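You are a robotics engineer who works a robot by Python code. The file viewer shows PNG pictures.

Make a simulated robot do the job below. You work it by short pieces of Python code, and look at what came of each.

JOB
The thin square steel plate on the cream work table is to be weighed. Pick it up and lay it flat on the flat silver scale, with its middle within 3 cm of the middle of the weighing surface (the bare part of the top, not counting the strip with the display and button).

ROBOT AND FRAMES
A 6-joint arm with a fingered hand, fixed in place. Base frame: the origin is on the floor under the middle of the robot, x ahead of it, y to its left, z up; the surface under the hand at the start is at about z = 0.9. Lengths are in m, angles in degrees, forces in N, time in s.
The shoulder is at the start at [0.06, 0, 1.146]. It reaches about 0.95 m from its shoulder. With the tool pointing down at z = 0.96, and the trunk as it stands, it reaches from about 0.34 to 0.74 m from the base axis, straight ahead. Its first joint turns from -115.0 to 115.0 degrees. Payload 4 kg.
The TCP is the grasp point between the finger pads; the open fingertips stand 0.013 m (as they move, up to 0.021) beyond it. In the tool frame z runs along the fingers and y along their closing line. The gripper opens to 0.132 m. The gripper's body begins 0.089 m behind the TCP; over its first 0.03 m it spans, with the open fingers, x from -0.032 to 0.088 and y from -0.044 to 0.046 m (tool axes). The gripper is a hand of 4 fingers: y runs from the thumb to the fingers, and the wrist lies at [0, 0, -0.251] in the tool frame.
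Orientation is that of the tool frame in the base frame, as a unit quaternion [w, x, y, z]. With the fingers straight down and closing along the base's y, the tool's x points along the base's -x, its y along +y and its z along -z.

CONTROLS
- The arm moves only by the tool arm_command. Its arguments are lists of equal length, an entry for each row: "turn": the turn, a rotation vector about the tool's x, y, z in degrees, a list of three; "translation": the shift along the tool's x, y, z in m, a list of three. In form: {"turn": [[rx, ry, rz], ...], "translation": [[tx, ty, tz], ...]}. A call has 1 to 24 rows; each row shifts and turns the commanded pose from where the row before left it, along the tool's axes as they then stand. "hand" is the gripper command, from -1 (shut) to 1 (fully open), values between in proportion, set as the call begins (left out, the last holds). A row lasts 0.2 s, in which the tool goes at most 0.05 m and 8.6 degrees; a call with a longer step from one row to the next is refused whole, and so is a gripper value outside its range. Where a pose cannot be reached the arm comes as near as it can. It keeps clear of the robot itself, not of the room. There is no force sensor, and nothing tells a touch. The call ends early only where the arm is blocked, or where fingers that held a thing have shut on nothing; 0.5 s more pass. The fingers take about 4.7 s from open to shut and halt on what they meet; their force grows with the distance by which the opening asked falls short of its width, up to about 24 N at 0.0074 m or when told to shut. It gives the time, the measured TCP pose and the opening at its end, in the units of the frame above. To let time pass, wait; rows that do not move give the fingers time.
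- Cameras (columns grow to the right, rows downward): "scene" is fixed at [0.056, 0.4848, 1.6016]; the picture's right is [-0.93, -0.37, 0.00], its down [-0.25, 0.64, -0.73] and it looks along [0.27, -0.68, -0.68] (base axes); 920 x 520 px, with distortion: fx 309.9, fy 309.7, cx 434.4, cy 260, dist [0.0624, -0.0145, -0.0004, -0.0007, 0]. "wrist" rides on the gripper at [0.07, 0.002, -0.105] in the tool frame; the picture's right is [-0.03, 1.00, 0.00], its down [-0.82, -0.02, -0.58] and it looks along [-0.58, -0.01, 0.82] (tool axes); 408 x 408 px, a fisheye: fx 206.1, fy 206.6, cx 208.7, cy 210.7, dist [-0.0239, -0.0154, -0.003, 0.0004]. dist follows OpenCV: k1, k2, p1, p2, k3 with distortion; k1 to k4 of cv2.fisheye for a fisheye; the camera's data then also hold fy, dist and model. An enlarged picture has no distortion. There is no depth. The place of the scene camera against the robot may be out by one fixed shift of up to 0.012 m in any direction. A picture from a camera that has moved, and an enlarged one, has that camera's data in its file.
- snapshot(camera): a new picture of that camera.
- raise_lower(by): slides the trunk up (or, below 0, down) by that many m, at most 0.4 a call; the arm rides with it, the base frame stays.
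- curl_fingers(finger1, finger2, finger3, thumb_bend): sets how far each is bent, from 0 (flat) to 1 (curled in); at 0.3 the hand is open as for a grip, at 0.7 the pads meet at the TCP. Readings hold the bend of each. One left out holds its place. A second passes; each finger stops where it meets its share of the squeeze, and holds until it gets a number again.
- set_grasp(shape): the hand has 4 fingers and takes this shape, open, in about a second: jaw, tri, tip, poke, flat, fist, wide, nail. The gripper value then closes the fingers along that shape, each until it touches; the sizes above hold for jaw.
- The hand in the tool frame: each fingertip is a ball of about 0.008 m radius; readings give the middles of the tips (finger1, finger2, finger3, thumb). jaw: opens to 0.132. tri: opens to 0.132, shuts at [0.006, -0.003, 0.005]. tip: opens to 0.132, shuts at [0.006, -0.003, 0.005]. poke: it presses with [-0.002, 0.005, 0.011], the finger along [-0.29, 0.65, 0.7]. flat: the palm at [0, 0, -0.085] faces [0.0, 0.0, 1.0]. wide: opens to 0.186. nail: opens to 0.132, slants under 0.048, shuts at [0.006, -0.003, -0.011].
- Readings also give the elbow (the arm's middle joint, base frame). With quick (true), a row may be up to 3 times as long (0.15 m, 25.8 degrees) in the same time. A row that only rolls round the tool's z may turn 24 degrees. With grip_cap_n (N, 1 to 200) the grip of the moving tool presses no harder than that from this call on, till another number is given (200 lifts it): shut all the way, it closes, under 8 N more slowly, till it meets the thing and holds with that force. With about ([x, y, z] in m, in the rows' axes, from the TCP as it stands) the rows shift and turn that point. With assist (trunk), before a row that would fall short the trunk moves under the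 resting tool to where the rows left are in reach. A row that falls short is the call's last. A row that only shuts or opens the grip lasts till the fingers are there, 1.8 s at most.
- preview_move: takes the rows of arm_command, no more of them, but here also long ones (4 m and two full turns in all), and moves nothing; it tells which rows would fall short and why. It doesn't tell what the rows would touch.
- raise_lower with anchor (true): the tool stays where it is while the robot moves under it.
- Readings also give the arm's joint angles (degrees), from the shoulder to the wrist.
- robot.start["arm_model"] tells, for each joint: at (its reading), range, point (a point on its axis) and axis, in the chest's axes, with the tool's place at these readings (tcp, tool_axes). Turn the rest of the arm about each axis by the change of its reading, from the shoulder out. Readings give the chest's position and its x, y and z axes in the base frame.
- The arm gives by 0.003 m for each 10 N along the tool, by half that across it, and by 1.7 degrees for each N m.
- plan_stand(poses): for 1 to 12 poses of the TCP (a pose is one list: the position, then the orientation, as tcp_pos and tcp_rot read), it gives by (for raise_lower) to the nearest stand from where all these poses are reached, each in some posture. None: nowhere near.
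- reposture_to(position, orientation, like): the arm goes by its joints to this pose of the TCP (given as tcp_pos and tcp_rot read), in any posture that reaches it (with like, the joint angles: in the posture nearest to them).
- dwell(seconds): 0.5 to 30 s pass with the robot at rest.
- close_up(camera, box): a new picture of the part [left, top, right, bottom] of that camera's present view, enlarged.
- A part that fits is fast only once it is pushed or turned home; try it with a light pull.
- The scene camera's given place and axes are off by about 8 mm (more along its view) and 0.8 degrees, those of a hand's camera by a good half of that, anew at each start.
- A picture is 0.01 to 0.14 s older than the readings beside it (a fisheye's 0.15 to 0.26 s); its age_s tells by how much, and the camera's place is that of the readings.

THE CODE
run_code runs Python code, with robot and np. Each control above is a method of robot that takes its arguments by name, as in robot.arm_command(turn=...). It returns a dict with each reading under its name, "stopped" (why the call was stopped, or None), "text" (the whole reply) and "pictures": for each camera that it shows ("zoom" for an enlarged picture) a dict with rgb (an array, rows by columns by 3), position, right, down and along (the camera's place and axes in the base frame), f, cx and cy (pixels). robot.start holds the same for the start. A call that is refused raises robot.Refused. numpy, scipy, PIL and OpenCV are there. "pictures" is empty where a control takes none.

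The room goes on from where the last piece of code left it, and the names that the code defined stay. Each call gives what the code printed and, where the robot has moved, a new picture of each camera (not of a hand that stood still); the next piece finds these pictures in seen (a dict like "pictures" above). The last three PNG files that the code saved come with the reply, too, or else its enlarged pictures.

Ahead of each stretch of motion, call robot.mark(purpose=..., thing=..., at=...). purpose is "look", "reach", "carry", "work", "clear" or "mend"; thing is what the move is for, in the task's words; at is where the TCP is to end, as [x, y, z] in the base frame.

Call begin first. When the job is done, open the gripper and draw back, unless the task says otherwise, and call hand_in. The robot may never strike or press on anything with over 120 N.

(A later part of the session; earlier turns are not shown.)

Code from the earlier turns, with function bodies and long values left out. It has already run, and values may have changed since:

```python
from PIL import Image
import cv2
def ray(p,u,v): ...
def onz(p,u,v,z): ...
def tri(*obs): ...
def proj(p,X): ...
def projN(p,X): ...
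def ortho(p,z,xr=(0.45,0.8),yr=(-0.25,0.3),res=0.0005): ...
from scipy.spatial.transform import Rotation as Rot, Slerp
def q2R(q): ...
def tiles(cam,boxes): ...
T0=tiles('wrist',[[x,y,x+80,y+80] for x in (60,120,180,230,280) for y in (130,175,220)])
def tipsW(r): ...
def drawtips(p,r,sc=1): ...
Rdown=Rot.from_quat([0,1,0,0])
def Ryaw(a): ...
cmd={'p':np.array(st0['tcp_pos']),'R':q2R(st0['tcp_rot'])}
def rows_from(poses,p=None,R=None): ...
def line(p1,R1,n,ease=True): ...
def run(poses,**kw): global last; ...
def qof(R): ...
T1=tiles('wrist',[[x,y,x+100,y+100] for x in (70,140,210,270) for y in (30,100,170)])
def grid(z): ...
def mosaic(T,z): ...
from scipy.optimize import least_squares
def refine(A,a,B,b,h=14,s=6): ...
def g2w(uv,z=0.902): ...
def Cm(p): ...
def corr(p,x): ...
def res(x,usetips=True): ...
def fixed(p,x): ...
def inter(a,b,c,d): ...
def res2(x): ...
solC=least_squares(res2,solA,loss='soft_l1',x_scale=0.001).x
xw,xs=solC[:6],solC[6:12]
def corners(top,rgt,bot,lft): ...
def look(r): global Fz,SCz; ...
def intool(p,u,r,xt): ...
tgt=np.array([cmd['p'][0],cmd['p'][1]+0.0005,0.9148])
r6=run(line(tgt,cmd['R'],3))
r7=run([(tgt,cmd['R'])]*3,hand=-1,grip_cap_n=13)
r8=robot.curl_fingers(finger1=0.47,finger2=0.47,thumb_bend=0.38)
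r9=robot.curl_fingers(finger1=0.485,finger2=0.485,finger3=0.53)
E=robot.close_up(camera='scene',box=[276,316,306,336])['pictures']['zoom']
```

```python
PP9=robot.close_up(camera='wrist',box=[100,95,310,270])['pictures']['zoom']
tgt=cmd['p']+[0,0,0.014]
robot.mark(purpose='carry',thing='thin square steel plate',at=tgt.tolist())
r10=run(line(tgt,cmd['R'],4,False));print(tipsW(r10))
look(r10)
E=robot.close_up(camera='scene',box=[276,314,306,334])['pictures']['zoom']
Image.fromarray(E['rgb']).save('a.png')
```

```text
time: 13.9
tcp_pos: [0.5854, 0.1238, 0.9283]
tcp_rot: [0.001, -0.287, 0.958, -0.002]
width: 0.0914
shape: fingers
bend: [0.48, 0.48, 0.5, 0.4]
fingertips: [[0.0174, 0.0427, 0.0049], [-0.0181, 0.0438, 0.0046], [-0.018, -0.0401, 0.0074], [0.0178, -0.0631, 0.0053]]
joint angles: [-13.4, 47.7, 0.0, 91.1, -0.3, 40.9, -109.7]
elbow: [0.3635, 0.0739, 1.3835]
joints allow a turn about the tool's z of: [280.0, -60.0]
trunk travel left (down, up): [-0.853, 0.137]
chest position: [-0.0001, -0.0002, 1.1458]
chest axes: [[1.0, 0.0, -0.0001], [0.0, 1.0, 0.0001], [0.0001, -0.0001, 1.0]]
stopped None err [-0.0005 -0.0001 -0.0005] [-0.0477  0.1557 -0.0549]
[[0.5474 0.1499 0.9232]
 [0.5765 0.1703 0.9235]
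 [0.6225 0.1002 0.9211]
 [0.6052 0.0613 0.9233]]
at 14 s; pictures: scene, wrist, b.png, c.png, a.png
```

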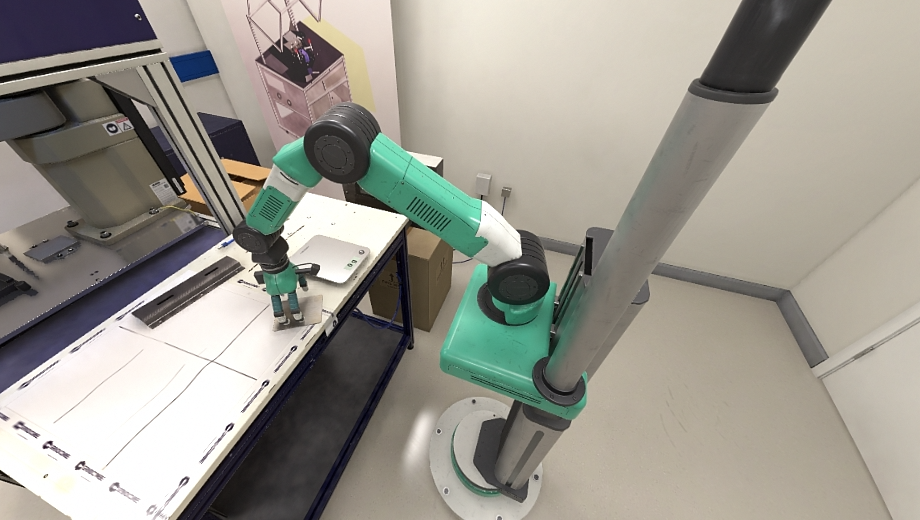

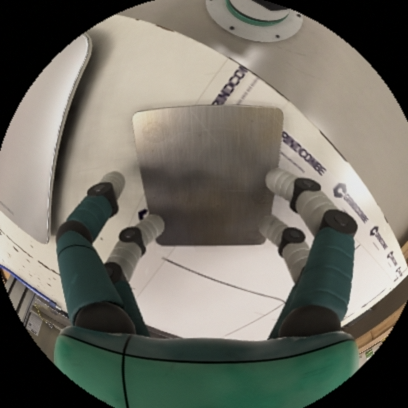

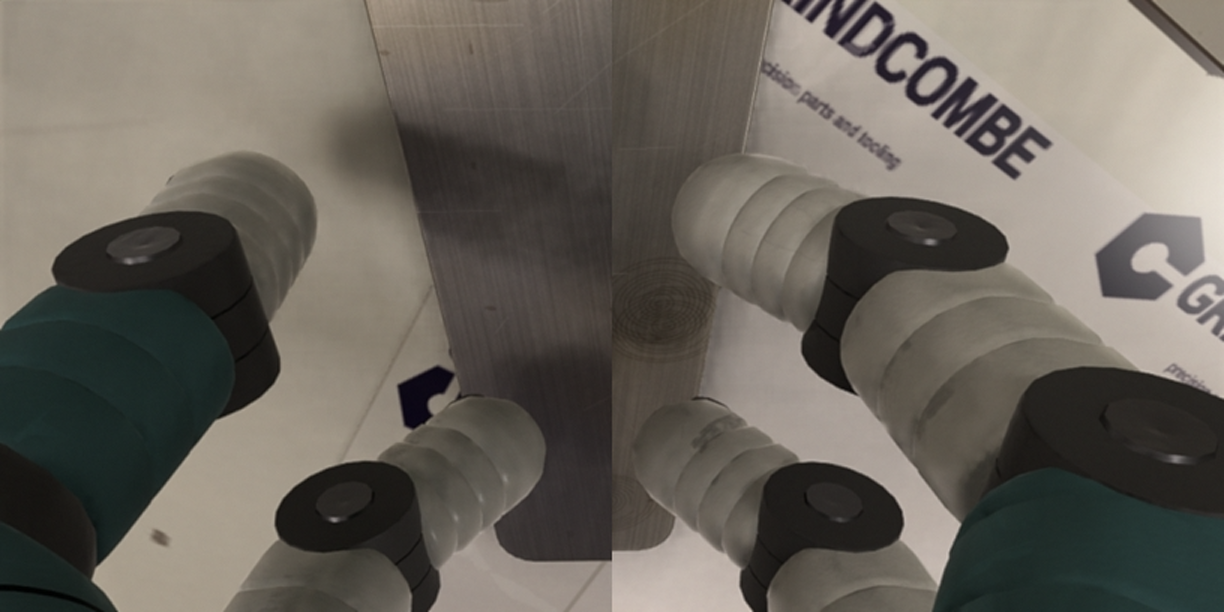

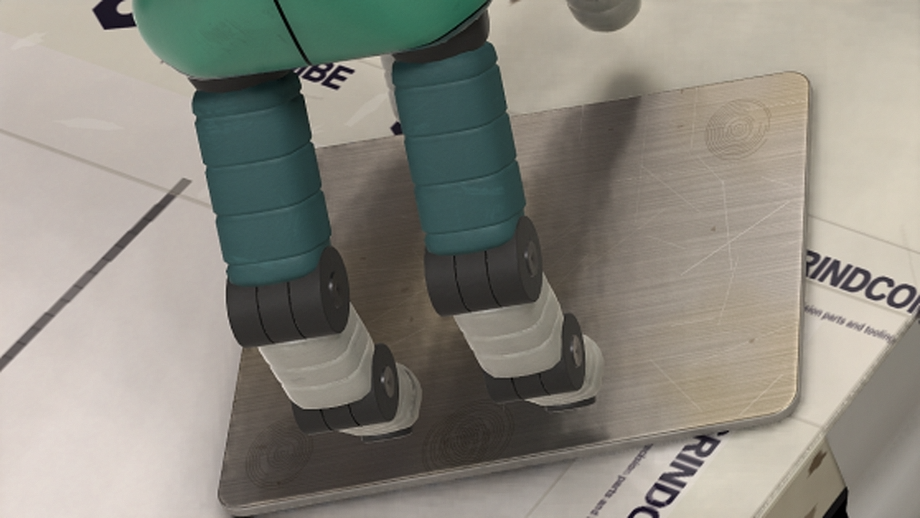

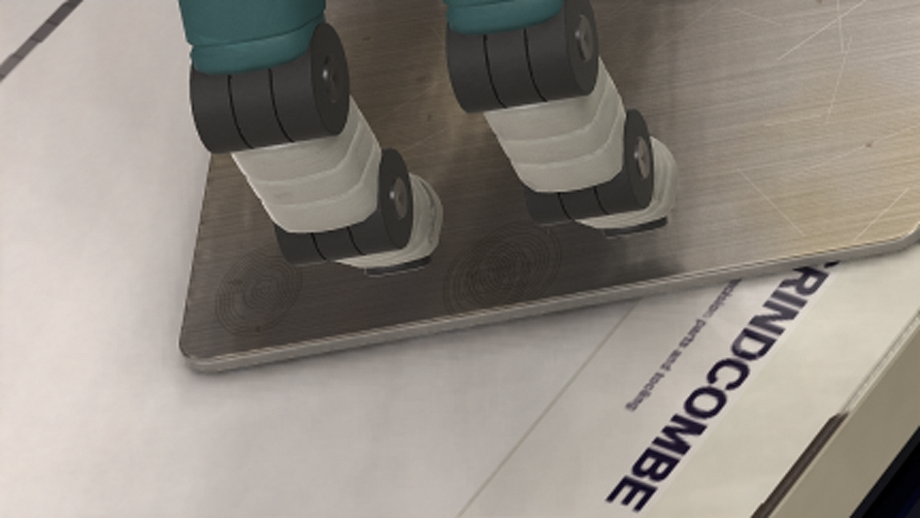

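```python
AM=robot.start['arm_model'];J=[0,1,3,4,5,6]
def fk(q,dz=0,pts=False):
    R=Rot.identity();t=np.zeros(3);P=[]
    for j,a in zip(J,q):
        p=np.array(AM['point'][j]);ax=np.array(AM['axis'][j]);ax=ax/np.linalg.norm(ax)
        P.append(R.apply(p)+t)
        Rj=Rot.from_rotvec(ax*np.radians(a-AM['at'][j]));t=t+R.apply(p-Rj.apply(p));R=R*Rj
    c=np.array([-0.0005,-0.001,1.1463+dz])
    if pts: return np.array(P)+c
    return R.apply(AM['tcp'])+t+c,R*Rdown
def ik(p,R,q0,dz=0):
    def f(q):
        a,b=fk(q,dz);return np.r_[(a-p)*100,(R.inv()*b).as_rotvec()*20]
    s=least_squares(f,q0,method='lm');return s.x,s.cost
def Rp(phi,beta,low12=True):
    z=np.array([np.cos(np.radians(beta)),0,-np.sin(np.radians(beta))]);y=np.array([-np.sin(np.radians(beta)),0,-np.cos(np.radians(beta))])*(1 if low12 else -1)
    return Rot.from_euler('z',phi,degrees=True)*Rot.from_matrix(np.stack([np.cross(y,z),y,z],1))
def follow(keys,q,n=10,dz=0,show=2):
    for (p0,R0),(p1,R1) in zip(keys[:-1],keys[1:]):
        sl=Slerp([0,1],Rot.concatenate([R0,R1]))
        for i in range(1,n+1):
            q,c=ik(np.array(p0)+(np.array(p1)-p0)*i/n,sl(i/n),q,dz)
            if i%show==0: print('   ',q.round(0),'' if c<1e-4 else 'FAIL')
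        print('  --')
    return q
qn=np.array(r10['joint angles'])[J];print(fk(qn)[0])
for low in (True,False):
  for y in (0.2,):
    print(low,y)
    follow([(cmd['p'],cmd['R']),([0.52,y,0.93],Ryaw(0)),([0.44,y,0.92],Rp(0,20,low)),([0.485,y,0.903],Rp(0,20,low)),([0.55,y-.03,1.02],Rp(0,20,low)),([0.65,-0.03,1.0],Rp(-90,30,low)) if low else ([0.62,-0.08,1.0],Rp(0,30,low))],qn)
p=fixed(T1[0],xw)
print([onz(p,*proj(T1[0],g2w(u)),solC[12]) for u in [(200,733),(500,735),(700,736),(900,738)]])
```

```text
[0.5855 0.1234 0.9284]
True 0.2
    [ -15.   47.   93.   -0.   40. -101.] 
    [-17.  46.  95.  -0.  39. -92.] 
    [-19.  45.  97.  -0.  38. -84.] 
    [-21.  44.  99.  -0.  37. -75.] 
    [-24.  44. 100.  -0.  36. -66.] 
  --
    [-32.  41. 111. -33.  27. -44.] 
    [-40.  41. 121. -79.  29.  -8.] 
    [ -47.   44.  131. -108.   43.   14.] 
    [ -52.   52.  140. -123.   64.   23.] 
    [ -54.   64.  146. -130.   89.   24.] 
  --
    [ -53.   64.  145. -132.   89.   23.] 
    [ -51.   64.  144. -133.   89.   22.] 
    [ -50.   65.  143. -134.   89.   20.] 
    [ -48.   65.  141. -136.   88.   19.] 
    [ -47.   65.  140. -137.   88.   18.] 
  --
    [ -44.   61.  141. -139.   86.   15.] 
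    [ -41.   56.  142. -141.   84.   12.] 
    [ -39.   52.  142. -143.   81.    9.] 
    [ -36.   47.  142. -145.   78.    6.] 
    [ -34.   43.  142. -147.   74.    2.] 
  --
    [ -35.   43.  133. -126.   66.   -2.] 
    [ -33.   45.  121. -105.   62.  -12.] 
    [-29.  49. 107. -85.  63. -25.] 
    [-24.  54.  89. -69.  70. -37.] 
    [-18.  63.  66. -56.  83. -48.] 
  --
False 0.2
    [ -15.   47.   93.   -0.   40. -101.] 
    [-17.  46.  95.  -0.  39. -92.] 
    [-19.  45.  97.  -0.  38. -84.] 
    [-21.  44.  99.  -0.  37. -75.] 
    [-24.  44. 100.  -0.  36. -66.] 
  --
    [-22.  38. 118.  24.  10. -75.] 
    [ -24.   37.  134.  173.   22. -207.] 
    [ -29.   43.  146.  188.   54. -199.] 
    [ -41.   54.  150.  205.   80. -179.] 
    [ -54.   64.  146.  230.   89. -156.] 
  --
    [ -53.   64.  145.  228.   89. -157.] 
    [ -51.   64.  144.  227.   89. -158.] 
    [ -50.   65.  143.  226.   89. -160.] 
    [ -48.   65.  141.  224.   88. -161.] 
    [ -47.   65.  140.  223.   88. -162.] 
  --
    [ -44.   61.  141.  221.   86. -165.] 
    [ -41.   56.  142.  219.   84. -168.] 
    [ -39.   52.  142.  217.   81. -171.] 
    [ -36.   47.  142.  215.   78. -174.] 
    [ -34.   43.  142.  213.   74. -178.] 
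  --
    [ -24.   42.  143.  203.   73. -178.] 
    [ -14.   41.  144.  193.   70. -179.] 
    [  -4.   40.  142.  184.   66. -180.] 
    [   5.   40.  138.  175.   60. -180.] 
    [  13.   40.  133.  166.   54. -178.] 
  --
[array([0.503 , 0.2709, 0.8957]), array([0.503 , 0.1473, 0.8957]), array([0.5031, 0.0636, 0.8957]), array([ 0.5029, -0.0211,  0.8957])]
at 14 s; pictures: none, as the robot has not moved
```

```python
def res3(x): return np.r_[res2(x),(x[12]-0.8993)/0.0004]
solD=least_squares(res3,solC,loss='soft_l1',x_scale=0.001,f_scale=2).x;print(solD[:21]);xw,xs=solD[:6],solD[6:12]
ZT,ZP,ZS=solD[12:15]
p=fixed(T1[0],xw);print([onz(p,*proj(T1[0],g2w(u)),ZT) for u in [(200,733),(500,735),(900,738)]])
p=fixed(T0[0],xw+solD[15:21]);print(np.array([onz(p,*proj(T0[0],g2w(u)),ZS) for u in [(865,102),(1303,112),(1294,682),(858,673),(1079,585),(1079,646),(1223,616)]]))
from scipy.ndimage import map_coordinates,gaussian_filter
from scipy.optimize import minimize
def fitplate(p,c0,z,L=0.1185,Wd=0.1,save=None,free=False):
    g=gaussian_filter(p['rgb'].astype(float).mean(2),0.7)
    def pts(c,off):
        a=np.radians(c[2]);u=np.array([np.cos(a),np.sin(a),0]);v=np.array([-u[1],u[0],0]);C=np.array([c[0],c[1],z]);s=np.linspace(-.42,.42,40)[:,None]
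        l,w=(c[3],c[4]) if len(c)>3 else (L,Wd)
        return np.vstack([C+k*(l/2+off)*u+s*w*v for k in(1,-1)]+[C+k*(w/2+off)*v+s*l*u for k in(1,-1)])
    def sc(c,o):
        A=projN(p,pts(c,o));B=projN(p,pts(c,-o))
        return -np.tanh((map_coordinates(g,A.T[::-1],order=1,mode='nearest')-map_coordinates(g,B.T[::-1],order=1,mode='nearest'))/40).mean()
    c=min(([c0[0]+i*.002,c0[1]+j*.002,c0[2]+k*2] for i in range(-7,8) for j in range(-7,8) for k in range(-6,7)),key=lambda c:sc(c,.002))
    c=np.array(list(c)+([L,Wd] if free else []))
    for o in (.0012,.0005):
        st=np.array([.001,.001,1,.001,.001])[:len(c)]
        c=minimize(sc,c,args=(o,),method='Nelder-Mead',options=dict(initial_simplex=np.vstack([c,c+np.diag(st)]),xatol=1e-5)).x
    if save:
        im=cv2.resize(np.ascontiguousarray(p['rgb']),None,fx=2,fy=2,interpolation=cv2.INTER_CUBIC)
        for u in projN(p,pts(c,0))[::2]: cv2.circle(im,(int(u[0]*2+1),int(u[1]*2+1)),1,(255,0,0),-1)
        Image.fromarray(im).save(save)
    return c
PP=robot.close_up(camera='wrist',box=[110,90,300,260])['pictures']['zoom']
cpl=fitplate(fixed(PP,xw),[0.585,0.124,33],ZP,save='a.png',free=True);print(cpl)
for y in (0.2,0.22,0.24):
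    print(y);follow([(cmd['p'],cmd['R']),([0.518,y,0.915],Ryaw(90)),([0.47,y,0.96],Rp(0,65)),([0.44,y,0.92],Rp(0,18)),([0.485,y,0.903],Rp(0,18)),([0.51,y-.01,1.0],Rp(0,18))],qn,n=8,show=4)
```

```text
[-0.0003 -0.0011 -0.0064  0.0023 -0.0083 -0.0131  0.0038  0.0101  0.0005
  0.0034  0.0082  0.0026  0.8988  0.9021  0.9176  0.0003  0.0003  0.0004
  0.0002  0.0035 -0.0011]
[array([0.5023, 0.2701, 0.8988]), array([0.502 , 0.1471, 0.8988]), array([ 0.5014, -0.0204,  0.8988])]
[[ 0.7412  0.0039  0.9176]
 [ 0.741  -0.1659  0.9176]
 [ 0.5204 -0.1647  0.9176]
 [ 0.5217  0.0046  0.9176]
 [ 0.5568 -0.0806  0.9176]
 [ 0.5332 -0.0808  0.9176]
 [ 0.5456 -0.1367  0.9176]]
[ 0.5859  0.1237 34.2925  0.1198  0.1017]
0.2
    [ -18.   46.   97.   -0.   37. -133.] 
    [ -24.   45.  101.   -0.   34. -156.] 
  --
    [ -28.   37.  117.  -21.   16. -132.] 
    [ -33.   31.  130. -101.   14.  -48.] 
  --
    [ -44.   42.  145. -140.   54.    6.] 
    [ -55.   66.  146. -129.   91.   25.] 
  --
    [ -51.   66.  143. -133.   91.   22.] 
    [ -47.   67.  139. -136.   90.   19.] 
  --
    [ -45.   58.  143. -138.   87.   14.] 
    [ -42.   48.  145. -140.   82.    9.] 
  --
0.22
    [ -19.   46.   96.   -0.   38. -132.] 
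    [ -26.   46.   99.   -0.   35. -154.] 
  --
    [ -30.   38.  115.  -21.   18. -130.] 
    [-36.  32. 128. -93.  14. -54.] 
  --
    [ -47.   42.  142. -136.   52.    4.] 
    [ -57.   64.  143. -127.   88.   23.] 
  --
    [ -53.   65.  140. -130.   88.   20.] 
    [ -50.   66.  137. -133.   87.   17.] 
  --
    [ -47.   57.  140. -135.   84.   13.] 
    [ -45.   48.  142. -137.   79.    7.] 
  --
0.24
    [ -20.   47.   95.   -0.   38. -131.] 
    [ -28.   47.   97.   -0.   36. -152.] 
  --
    [ -32.   39.  113.  -20.   19. -129.] 
    [-38.  33. 126. -85.  15. -60.] 
  --
    [ -49.   43.  139. -132.   50.    2.] 
    [ -60.   63.  140. -125.   85.   20.] 
  --
    [ -56.   64.  137. -128.   85.   18.] 
    [ -52.   65.  134. -131.   84.   15.] 
  --
    [ -50.   57.  138. -133.   81.   11.] 
    [ -48.   48.  139. -134.   77.    6.] 
  --
at 14 s; pictures: a.png
```

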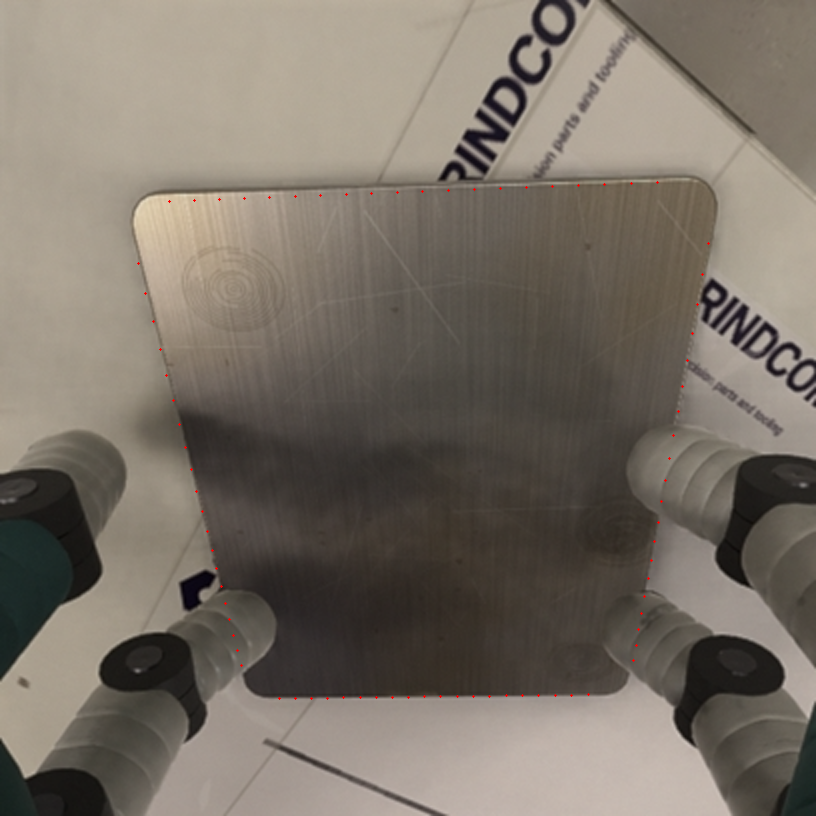

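```python
tgt=np.array([0.5855,0.1237,0.9145])
robot.mark(purpose='reach',thing='thin square steel plate',at=tgt.tolist())
p0=cmd['p'].copy();sl=Slerp([0,1],Rot.concatenate([cmd['R'],Rot.from_euler('z',1,degrees=True)*cmd['R']]))
r11=run([(p0+(tgt-p0)*k,sl(k)) for k in (0.08,0.25,0.5,0.8,1)],hand=0.36)
r12=robot.curl_fingers(finger1=0.485,finger2=0.485,finger3=0.51,thumb_bend=0.47);print(r12['text']);print(tipsW(r12))
look(r12)
```

```text
time: 15.2
tcp_pos: [0.5842, 0.1246, 0.9138]
tcp_rot: [0.002, -0.295, 0.955, -0.002]
width: 0.0865
shape: jaw
bend: [0.43, 0.43, 0.43, 0.45]
fingertips: [[0.0177, 0.0527, 0.0044], [-0.0179, 0.0523, 0.0048], [-0.0178, -0.0535, 0.0054], [0.0178, -0.0527, 0.0049]]
joint angles: [-13.5, 49.1, 0.0, 91.2, -0.3, 39.4, -110.6]
elbow: [0.3697, 0.0747, 1.3722]
joints allow a turn about the tool's z of: [280.0, -60.0]
trunk travel left (down, up): [-0.853, 0.137]
chest position: [-0.0006, -0.0003, 1.1459]
chest axes: [[1.0, 0.0, 0.0003], [0.0, 1.0, 0.0001], [-0.0003, -0.0001, 1.0]]
stopped None err [-0.0013  0.0009 -0.0007] [-0.0133  0.0484 -0.032 ]
time: 16.0
tcp_pos: [0.5874, 0.1232, 0.9153]
tcp_rot: [0.003, -0.296, 0.955, -0.001]
width: 0.0774
shape: fingers
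bend: [0.44, 0.44, 0.47, 0.49]
fingertips: [[0.0185, 0.0502, 0.0046], [-0.018, 0.0504, 0.0054], [-0.018, -0.0449, 0.0056], [0.0189, -0.0417, 0.0046]]
joint angles: [-13.3, 49.0, 0.0, 91.2, -0.1, 39.5, -111.0]
elbow: [0.3698, 0.0718, 1.3767]
trunk travel left (down, up): [-0.853, 0.137]
chest position: [-0.0006, -0.0006, 1.1459]
chest axes: [[1.0, 0.0, 0.0003], [0.0, 1.0, 0.0004], [-0.0003, -0.0004, 1.0]]
[[0.5438 0.1541 0.9104]
 [0.5738 0.1749 0.9098]
 [0.6277 0.0964 0.91  ]
 [0.5954 0.0781 0.9108]]
at 16 s; pictures: scene, wrist, b.png, c.png
```

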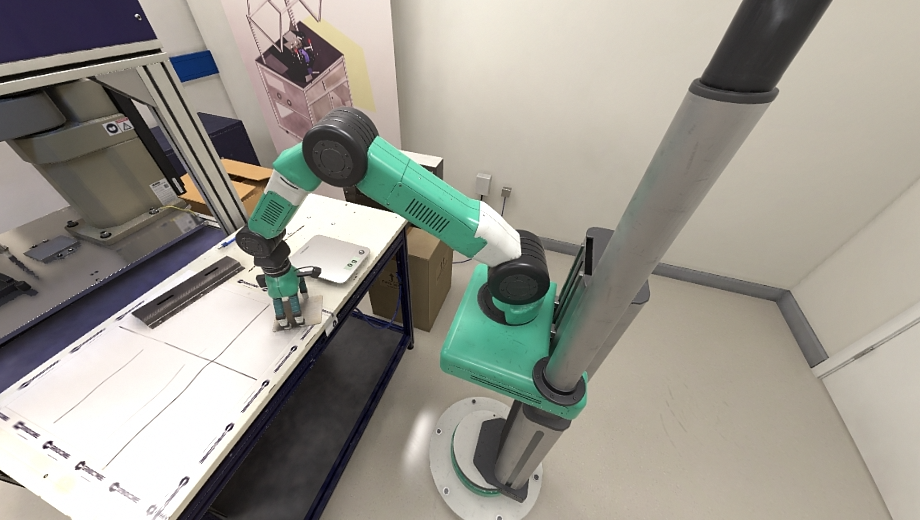

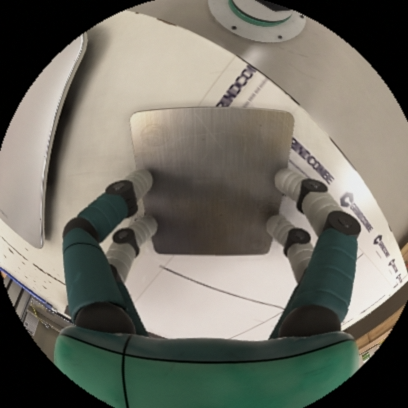

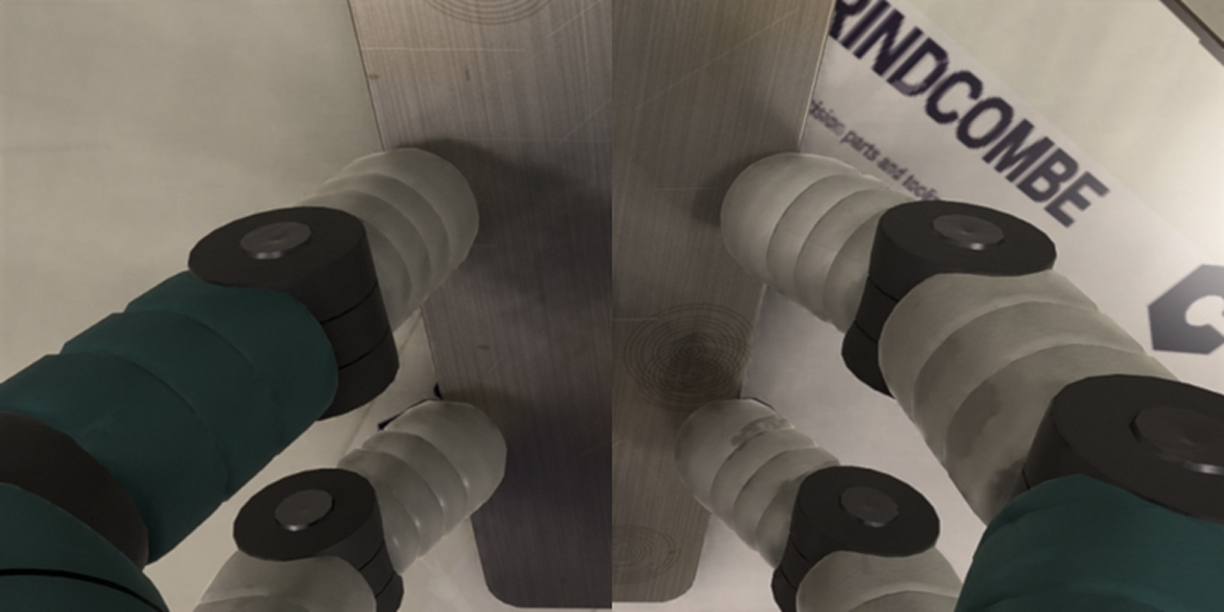

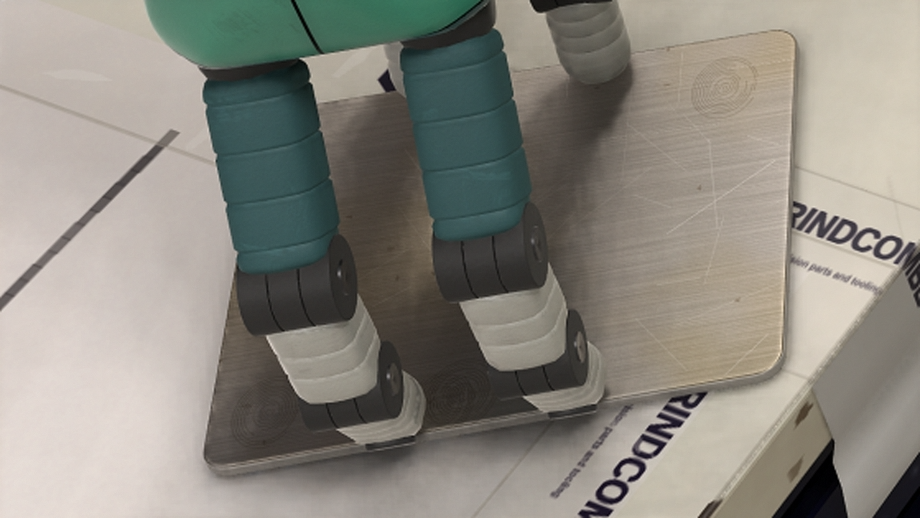

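```python
tgt=np.array([0.545,0.225,0.9145])
robot.mark(purpose='work',thing='thin square steel plate',at=tgt.tolist())
R1=Rot.from_euler('z',90-34.3,degrees=True)*cmd['R']
poses=line(tgt,R1,16)
print(robot.preview_move(**rows_from(poses))['text'])
r13=run(poses);print(tipsW(r13))
look(r13)
PP=robot.close_up(camera='wrist',box=[100,60,330,290])['pictures']['zoom']
cpl=fitplate(fixed(PP,xw),[0.542,0.225,90],ZP,save='a.png',free=True);print(cpl)
```

```text
every row is in reach
fingertips at the last pose, as now bent (base frame): [[0.495, 0.208, 0.907], [0.495, 0.244, 0.907], [0.59, 0.244, 0.907], [0.587, 0.207, 0.908]]
time: 19.5
tcp_pos: [0.5453, 0.2254, 0.9152]
tcp_rot: [0.003, -0.706, 0.708, 0.001]
width: 0.0783
shape: fingers
bend: [0.46, 0.46, 0.45, 0.47]
fingertips: [[0.018, 0.0476, 0.0052], [-0.0175, 0.0459, 0.005], [-0.0178, -0.0491, 0.0044], [0.0182, -0.0452, 0.0048]]
joint angles: [-24.8, 48.5, 0.0, 92.5, 0.5, 38.8, -155.4]
elbow: [0.3461, 0.1314, 1.3775]
joints allow a turn about the tool's z of: [320.0, -10.0]
trunk travel left (down, up): [-0.853, 0.137]
chest position: [-0.0005, -0.0006, 1.1458]
chest axes: [[1.0, 0.0, 0.0003], [0.0, 1.0, 0.0004], [-0.0003, -0.0004, 1.0]]
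stopped None err [0.0003 0.0004 0.0007] [-0.1376 -0.1237  0.1626]
[[0.4977 0.2076 0.9098]
 [0.4995 0.2431 0.9102]
 [0.5945 0.2431 0.911 ]
 [0.5905 0.2071 0.9104]]
[ 0.547   0.2252 86.8387  0.1214  0.1027]
at 20 s; pictures: scene, wrist, b.png, c.png, a.png
```

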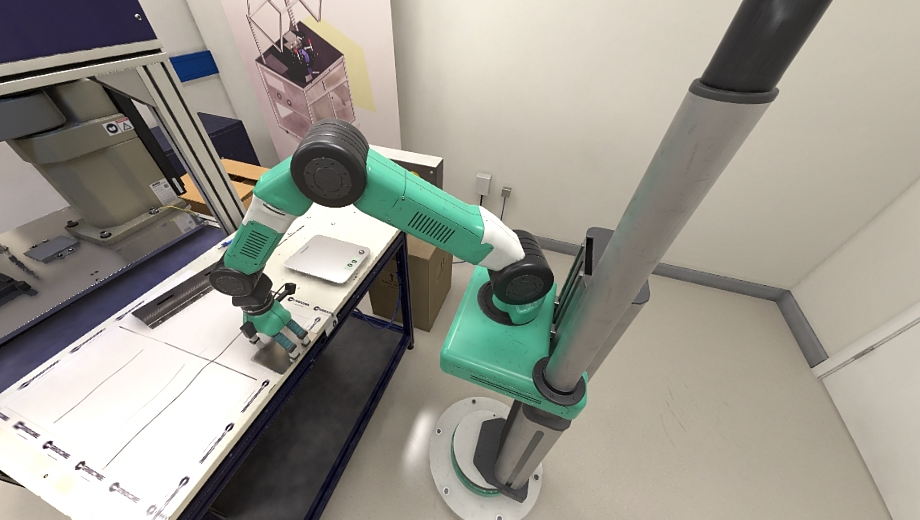

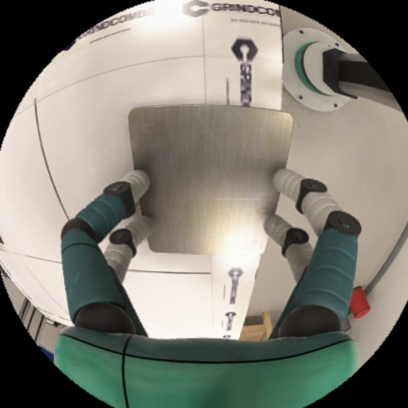

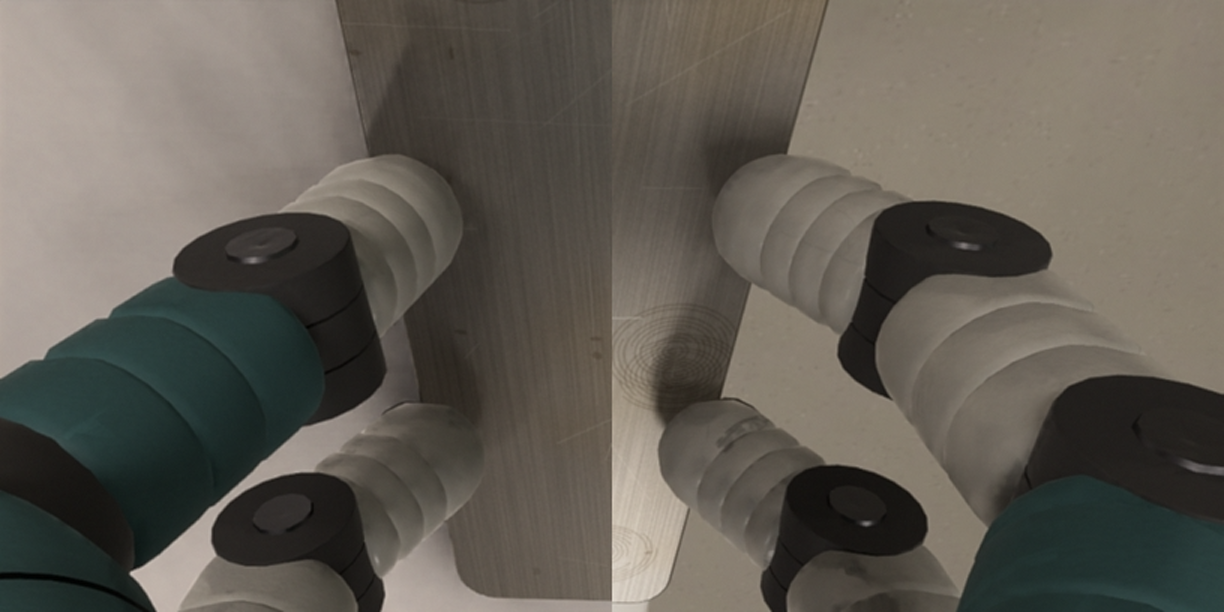

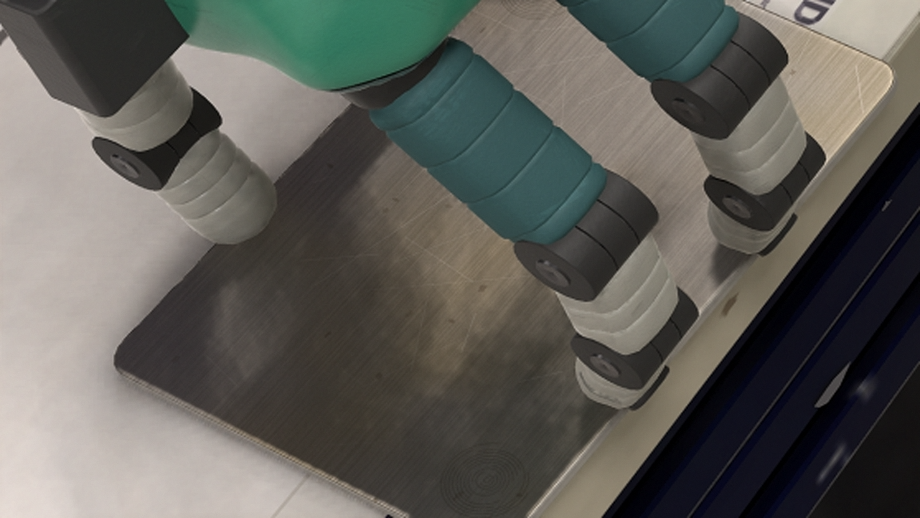

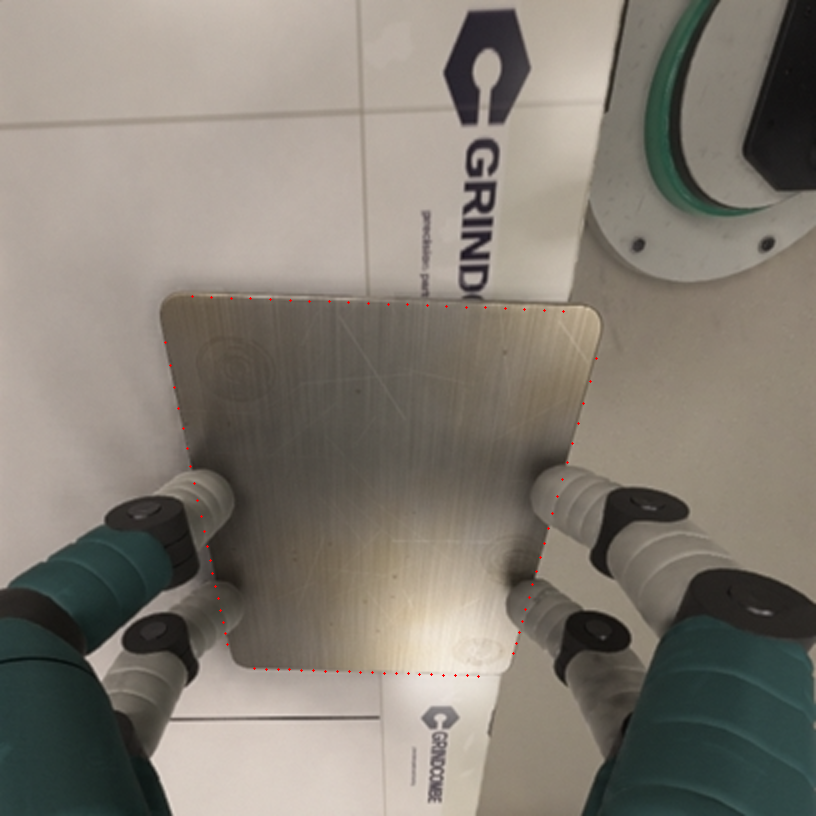

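```python
q=fixed(PP,xw)
print(np.array([onz(q,u/2-.25,v/2-.25,ZT) for u,v in [(600,135),(572,295),(499,682),(477,810)]]))
Q=np.array([onz(q,*c,ZP) for c in corners([(190,294),(575,307)],[(598,340),(513,660)],[(490,674),(255,668)],[(231,655),(161,330)])]);print(Q,Q.mean(0))
```

```text
[[0.5008 0.1369 0.8988]
 [0.5003 0.1642 0.8988]
 [0.5002 0.2954 0.8988]
 [0.499  0.3913 0.8988]]
[[0.5953 0.1614 0.9021]
 [0.4932 0.1666 0.9021]
 [0.4981 0.2874 0.9021]
 [0.601  0.283  0.9021]] [0.5469 0.2246 0.9021]
at 20 s; pictures: none, as the robot has not moved
```

```python
tgt=np.array([0.5155,0.232,0.9145])
robot.mark(purpose='work',thing='thin square steel plate',at=tgt.tolist())
r14=run(line(tgt,Rot.from_euler('z',3,degrees=True)*cmd['R'],6));print(tipsW(r14))
look(r14)
PP=robot.close_up(camera='wrist',box=[100,60,330,290])['pictures']['zoom']
cpl=fitplate(fixed(PP,xw),[0.518,0.232,90],ZP,save='a.png',free=True);print(cpl)
```

```text
time: 21.1
tcp_pos: [0.5168, 0.2316, 0.9158]
tcp_rot: [-0.003, 0.725, -0.689, 0.0]
width: 0.0783
shape: fingers
bend: [0.46, 0.47, 0.44, 0.47]
fingertips: [[0.0189, 0.0473, 0.0048], [-0.0187, 0.0461, 0.0056], [-0.0181, -0.0505, 0.0048], [0.0184, -0.0457, 0.0046]]
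joint angles: [-26.9, 46.0, 0.0, 98.5, 0.1, 35.1, -156.2]
elbow: [0.3328, 0.1376, 1.39]
joints allow a turn about the tool's z of: [330.0, -10.0]
trunk travel left (down, up): [-0.853, 0.137]
chest position: [-0.0002, -0.0004, 1.1458]
chest axes: [[1.0, 0.0, 0.0], [0.0, 1.0, 0.0002], [0.0, -0.0002, 1.0]]
stopped None err [ 0.0013 -0.0004  0.0013] [-0.0505 -0.0364  0.0833]
[[0.4705 0.2103 0.9107]
 [0.4698 0.248  0.9101]
 [0.5663 0.2523 0.9113]
 [0.5634 0.2156 0.9113]]
[ 0.5199  0.2298 91.5982  0.1198  0.1009]
at 21 s; pictures: scene, wrist, b.png, c.png, a.png
```

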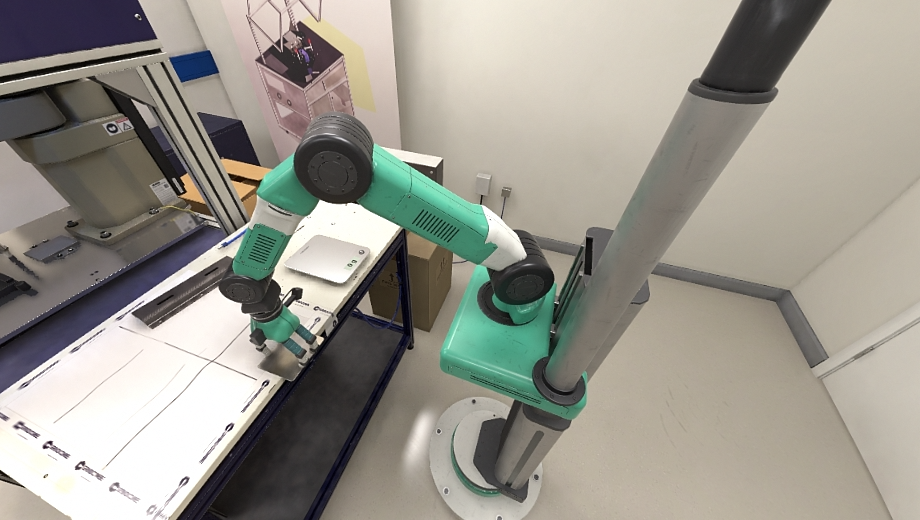

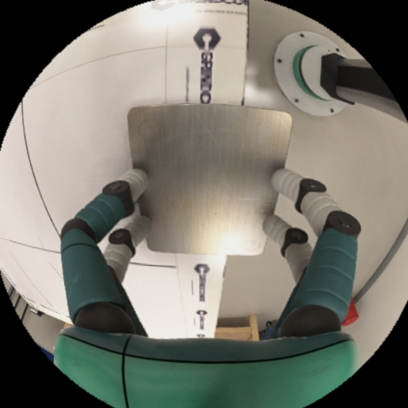

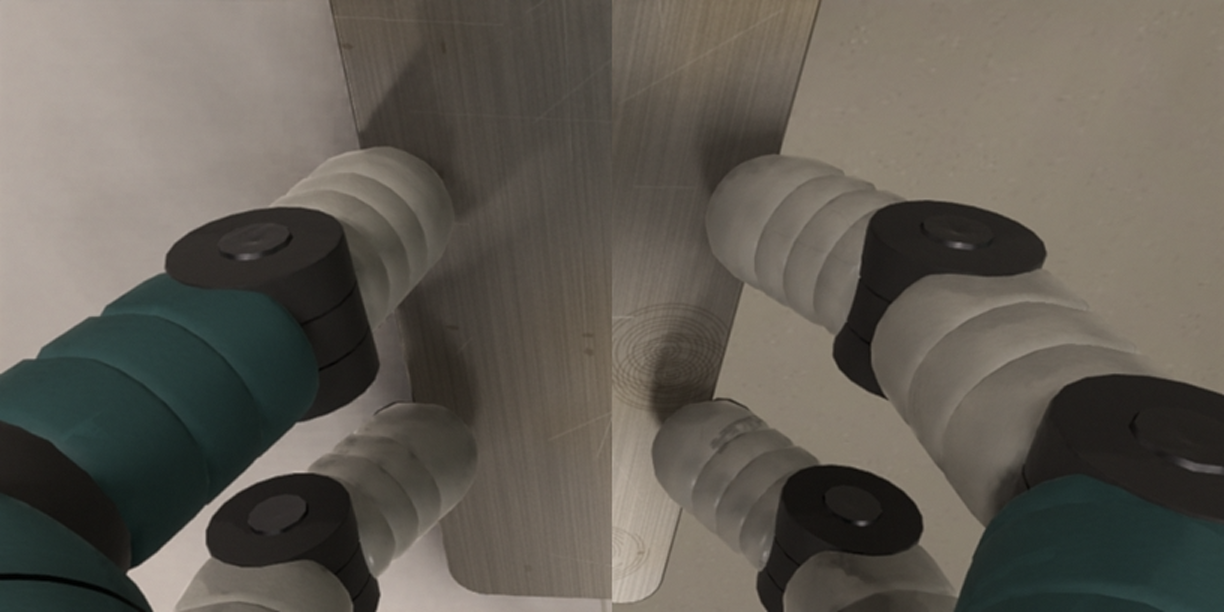

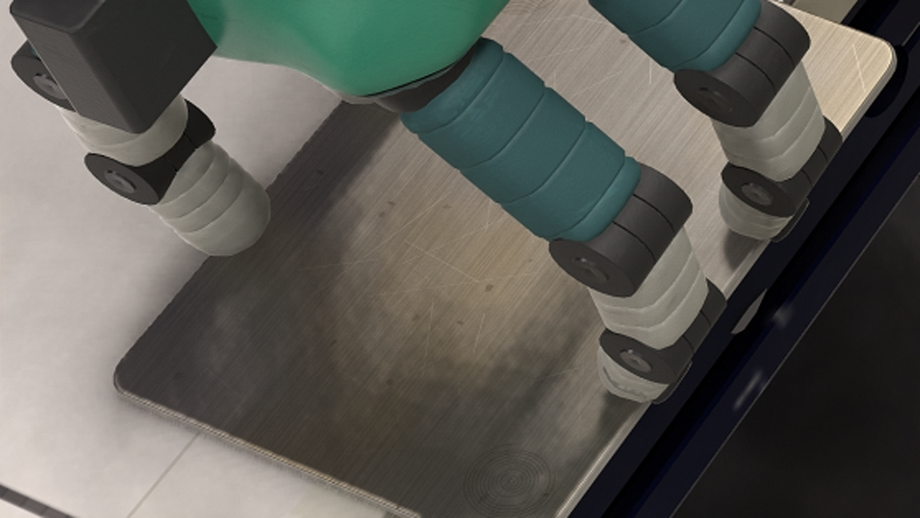

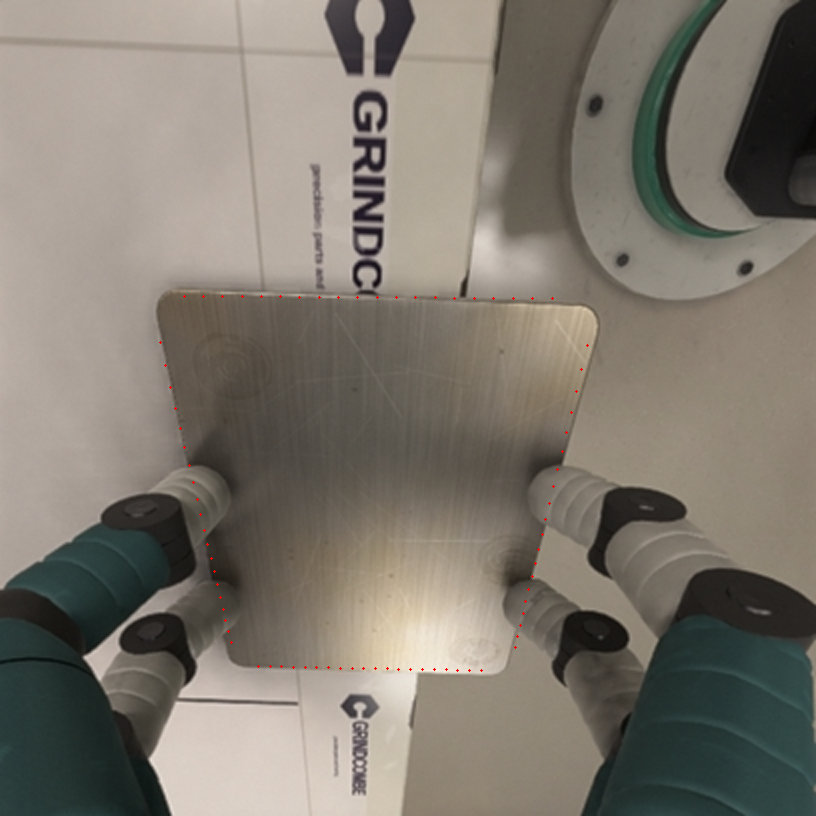

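```python
q=fixed(PP,xw)
print(np.array([onz(q,u/2-.25,v/2-.25,ZT) for u,v in [(490,100),(468,270),(418,678),(402,810)]]))
Q=np.array([onz(q,*c,ZP) for c in corners([(190,291),(575,305)],[(595,340),(508,660)],[(490,673),(255,667)],[(227,655),(157,325)])]);print(Q,Q.mean(0))
from scipy.interpolate import PchipInterpolator
YP=float(Q.mean(0)[1])
up=[(cmd['p']+[0,0,d],cmd['R']) for d in (0.001,0.003,0.008,0.016,0.025)]
ks=[0,0.2,0.45,0.7,0.85,1];KP=np.array([[0.5155,0.9395,90,3],[0.495,0.960,77,1.5],[0.458,0.957,58,0],[0.438,0.925,32,0],[0.452,0.906,20,0],[0.4825,0.9025,18,0]])
f=PchipInterpolator(ks,KP);n=24;s=np.arange(1,n+1)/n;s=0.6*s+0.4*s*s*(3-2*s)
sw=[(np.array([a[0],YP,a[1]]),Rp(a[3],a[2])) for a in f(s)]
qq=np.array(r14['joint angles'])[J]
for i,(p,R) in enumerate(sw):
    w=max(0.05,0.094-0.028*0.2*i)/2+0.008
    pts=p+R.apply([[0,w,0.005],[0,-w,0.005],[0,w+0.012,-0.016]])
    d=np.hypot(np.maximum(0,0.469-pts[:,0]),np.maximum(0,abs(pts[:,2]-0.9005)-0.002))
    qq,c=ik(p,R,qq);print(i,pts[0,[0,2]].round(3),d.round(3),qq.round(0))
print(robot.preview_move(**rows_from(up[-1:]+sw[:-2]+sw[-1:]))['text'])
```

```text
[[0.5001 0.1368 0.8988]
 [0.5003 0.1642 0.8988]
 [0.5004 0.2978 0.8988]
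 [0.5003 0.3954 0.8988]]
[[0.5715 0.1701 0.9021]
 [0.4693 0.1699 0.9021]
 [0.4692 0.2899 0.9021]
 [0.5713 0.2916 0.9021]] [0.5203 0.2304 0.9021]
0 [0.458 0.937] [0.036 0.038 0.06 ] [ -27.   42.  100.   -1.   36. -154.]
1 [0.459 0.94 ] [0.039 0.044 0.062] [ -28.   41.  102.   -3.   34. -152.]
2 [0.458 0.943] [0.042 0.05  0.065] [ -29.   39.  105.   -5.   31. -149.]
3 [0.458 0.945] [0.044 0.056 0.067] [ -29.   38.  108.   -8.   27. -145.]
4 [0.457 0.946] [0.045 0.06  0.068] [ -30.   36.  111.  -13.   24. -140.]
5 [0.455 0.945] [0.045 0.062 0.068] [ -32.   35.  114.  -21.   20. -131.]
6 [0.452 0.944] [0.045 0.064 0.067] [ -33.   34.  118.  -34.   16. -116.]
7 [0.448 0.942] [0.045 0.065 0.068] [-35.  33. 122. -56.  14. -92.]
8 [0.443 0.941] [0.046 0.065 0.069] [-37.  33. 126. -83.  14. -63.]
9 [0.437 0.938] [0.048 0.066 0.071] [ -39.   33.  130. -105.   18.  -39.]
10 [0.433 0.935] [0.049 0.068 0.073] [ -41.   33.  133. -118.   23.  -23.]
11 [0.429 0.93 ] [0.049 0.067 0.072] [ -44.   35.  137. -126.   31.  -12.]
12 [0.426 0.922] [0.047 0.064 0.071] [ -47.   38.  140. -131.   40.   -3.]
13 [0.424 0.913] [0.046 0.059 0.07 ] [ -50.   42.  142. -133.   50.    4.]
14 [0.423 0.903] [0.046 0.054 0.07 ] [ -52.   47.  144. -133.   60.    9.]
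15 [0.425 0.895] [0.045 0.049 0.069] [ -54.   52.  144. -132.   67.   14.]
16 [0.429 0.887] [0.042 0.044 0.066] [ -56.   56.  143. -131.   74.   17.]
17 [0.435 0.88 ] [0.038 0.038 0.061] [ -56.   61.  142. -129.   80.   19.]
18 [0.442 0.875] [0.036 0.034 0.058] [ -56.   64.  140. -129.   84.   20.]
19 [0.449 0.872] [0.033 0.032 0.054] [ -56.   65.  139. -129.   85.   20.]
20 [0.455 0.871] [0.031 0.031 0.049] [ -55.   65.  138. -129.   86.   19.]
21 [0.463 0.87 ] [0.029 0.03  0.045] [ -54.   66.  137. -130.   86.   18.]
22 [0.47 0.87] [0.029 0.03  0.04 ] [ -53.   66.  137. -131.   86.   18.]
23 [0.477 0.87 ] [0.029 0.03  0.037] [ -52.   66.  136. -132.   86.   17.]
every row is in reach
fingertips at the last pose, as now bent (base frame): [[0.472, 0.214, 0.854], [0.472, 0.25, 0.855], [0.502, 0.25, 0.946], [0.501, 0.213, 0.943]]
at 21 s; pictures: scene, wrist
```

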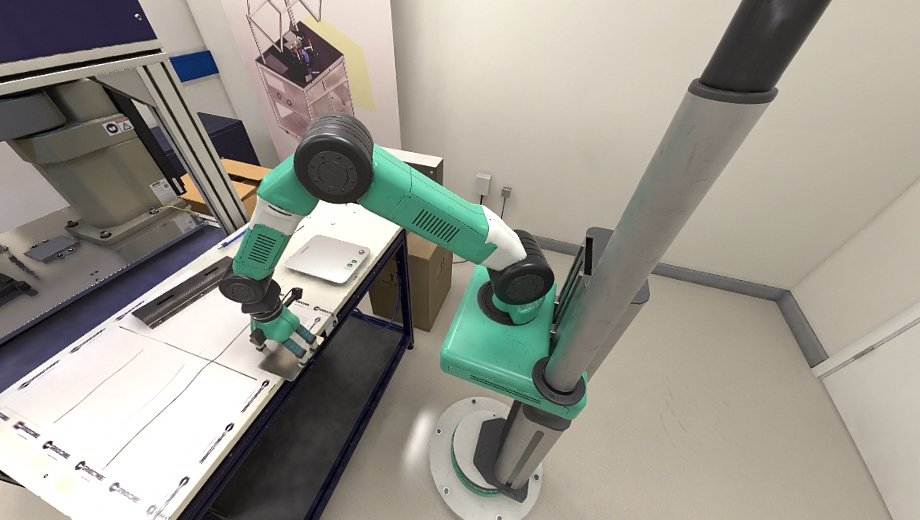

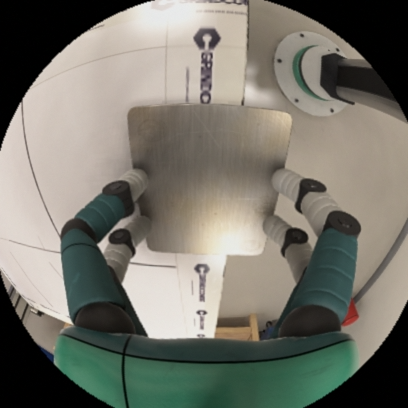

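```python
robot.mark(purpose='clear',thing='thin square steel plate',at=up[-1][0].tolist())
r15=run(up,hand=0.42)
PP=robot.close_up(camera='wrist',box=[100,60,330,290])['pictures']['zoom']
cpl=fitplate(fixed(PP,xw),[0.52,0.23,90],ZP,save='a.png',free=True);print(cpl)
```

```text
time: 23.4
tcp_pos: [0.5147, 0.2338, 0.9378]
tcp_rot: [-0.003, 0.725, -0.689, 0.0]
width: 0.0932
shape: jaw
bend: [0.42, 0.42, 0.42, 0.42]
fingertips: [[0.0174, 0.0546, 0.0051], [-0.0175, 0.0544, 0.0049], [-0.0179, -0.055, 0.0049], [0.0191, -0.0552, 0.0054]]
joint angles: [-27.2, 43.6, 0.0, 98.5, 0.1, 37.5, -155.9]
elbow: [0.3223, 0.1358, 1.4075]
joints allow a turn about the tool's z of: [320.0, -10.0]
trunk travel left (down, up): [-0.853, 0.137]
chest position: [-0.0001, -0.0002, 1.1458]
chest axes: [[1.0, 0.0, -0.0001], [0.0, 1.0, 0.0], [0.0001, 0.0, 1.0]]
stopped None err [-0.0008  0.0018 -0.0017] [-0.0505 -0.0364  0.0833]
[ 0.5203  0.2308 91.0914  0.1195  0.1027]
at 23 s; pictures: scene, wrist, a.png
```

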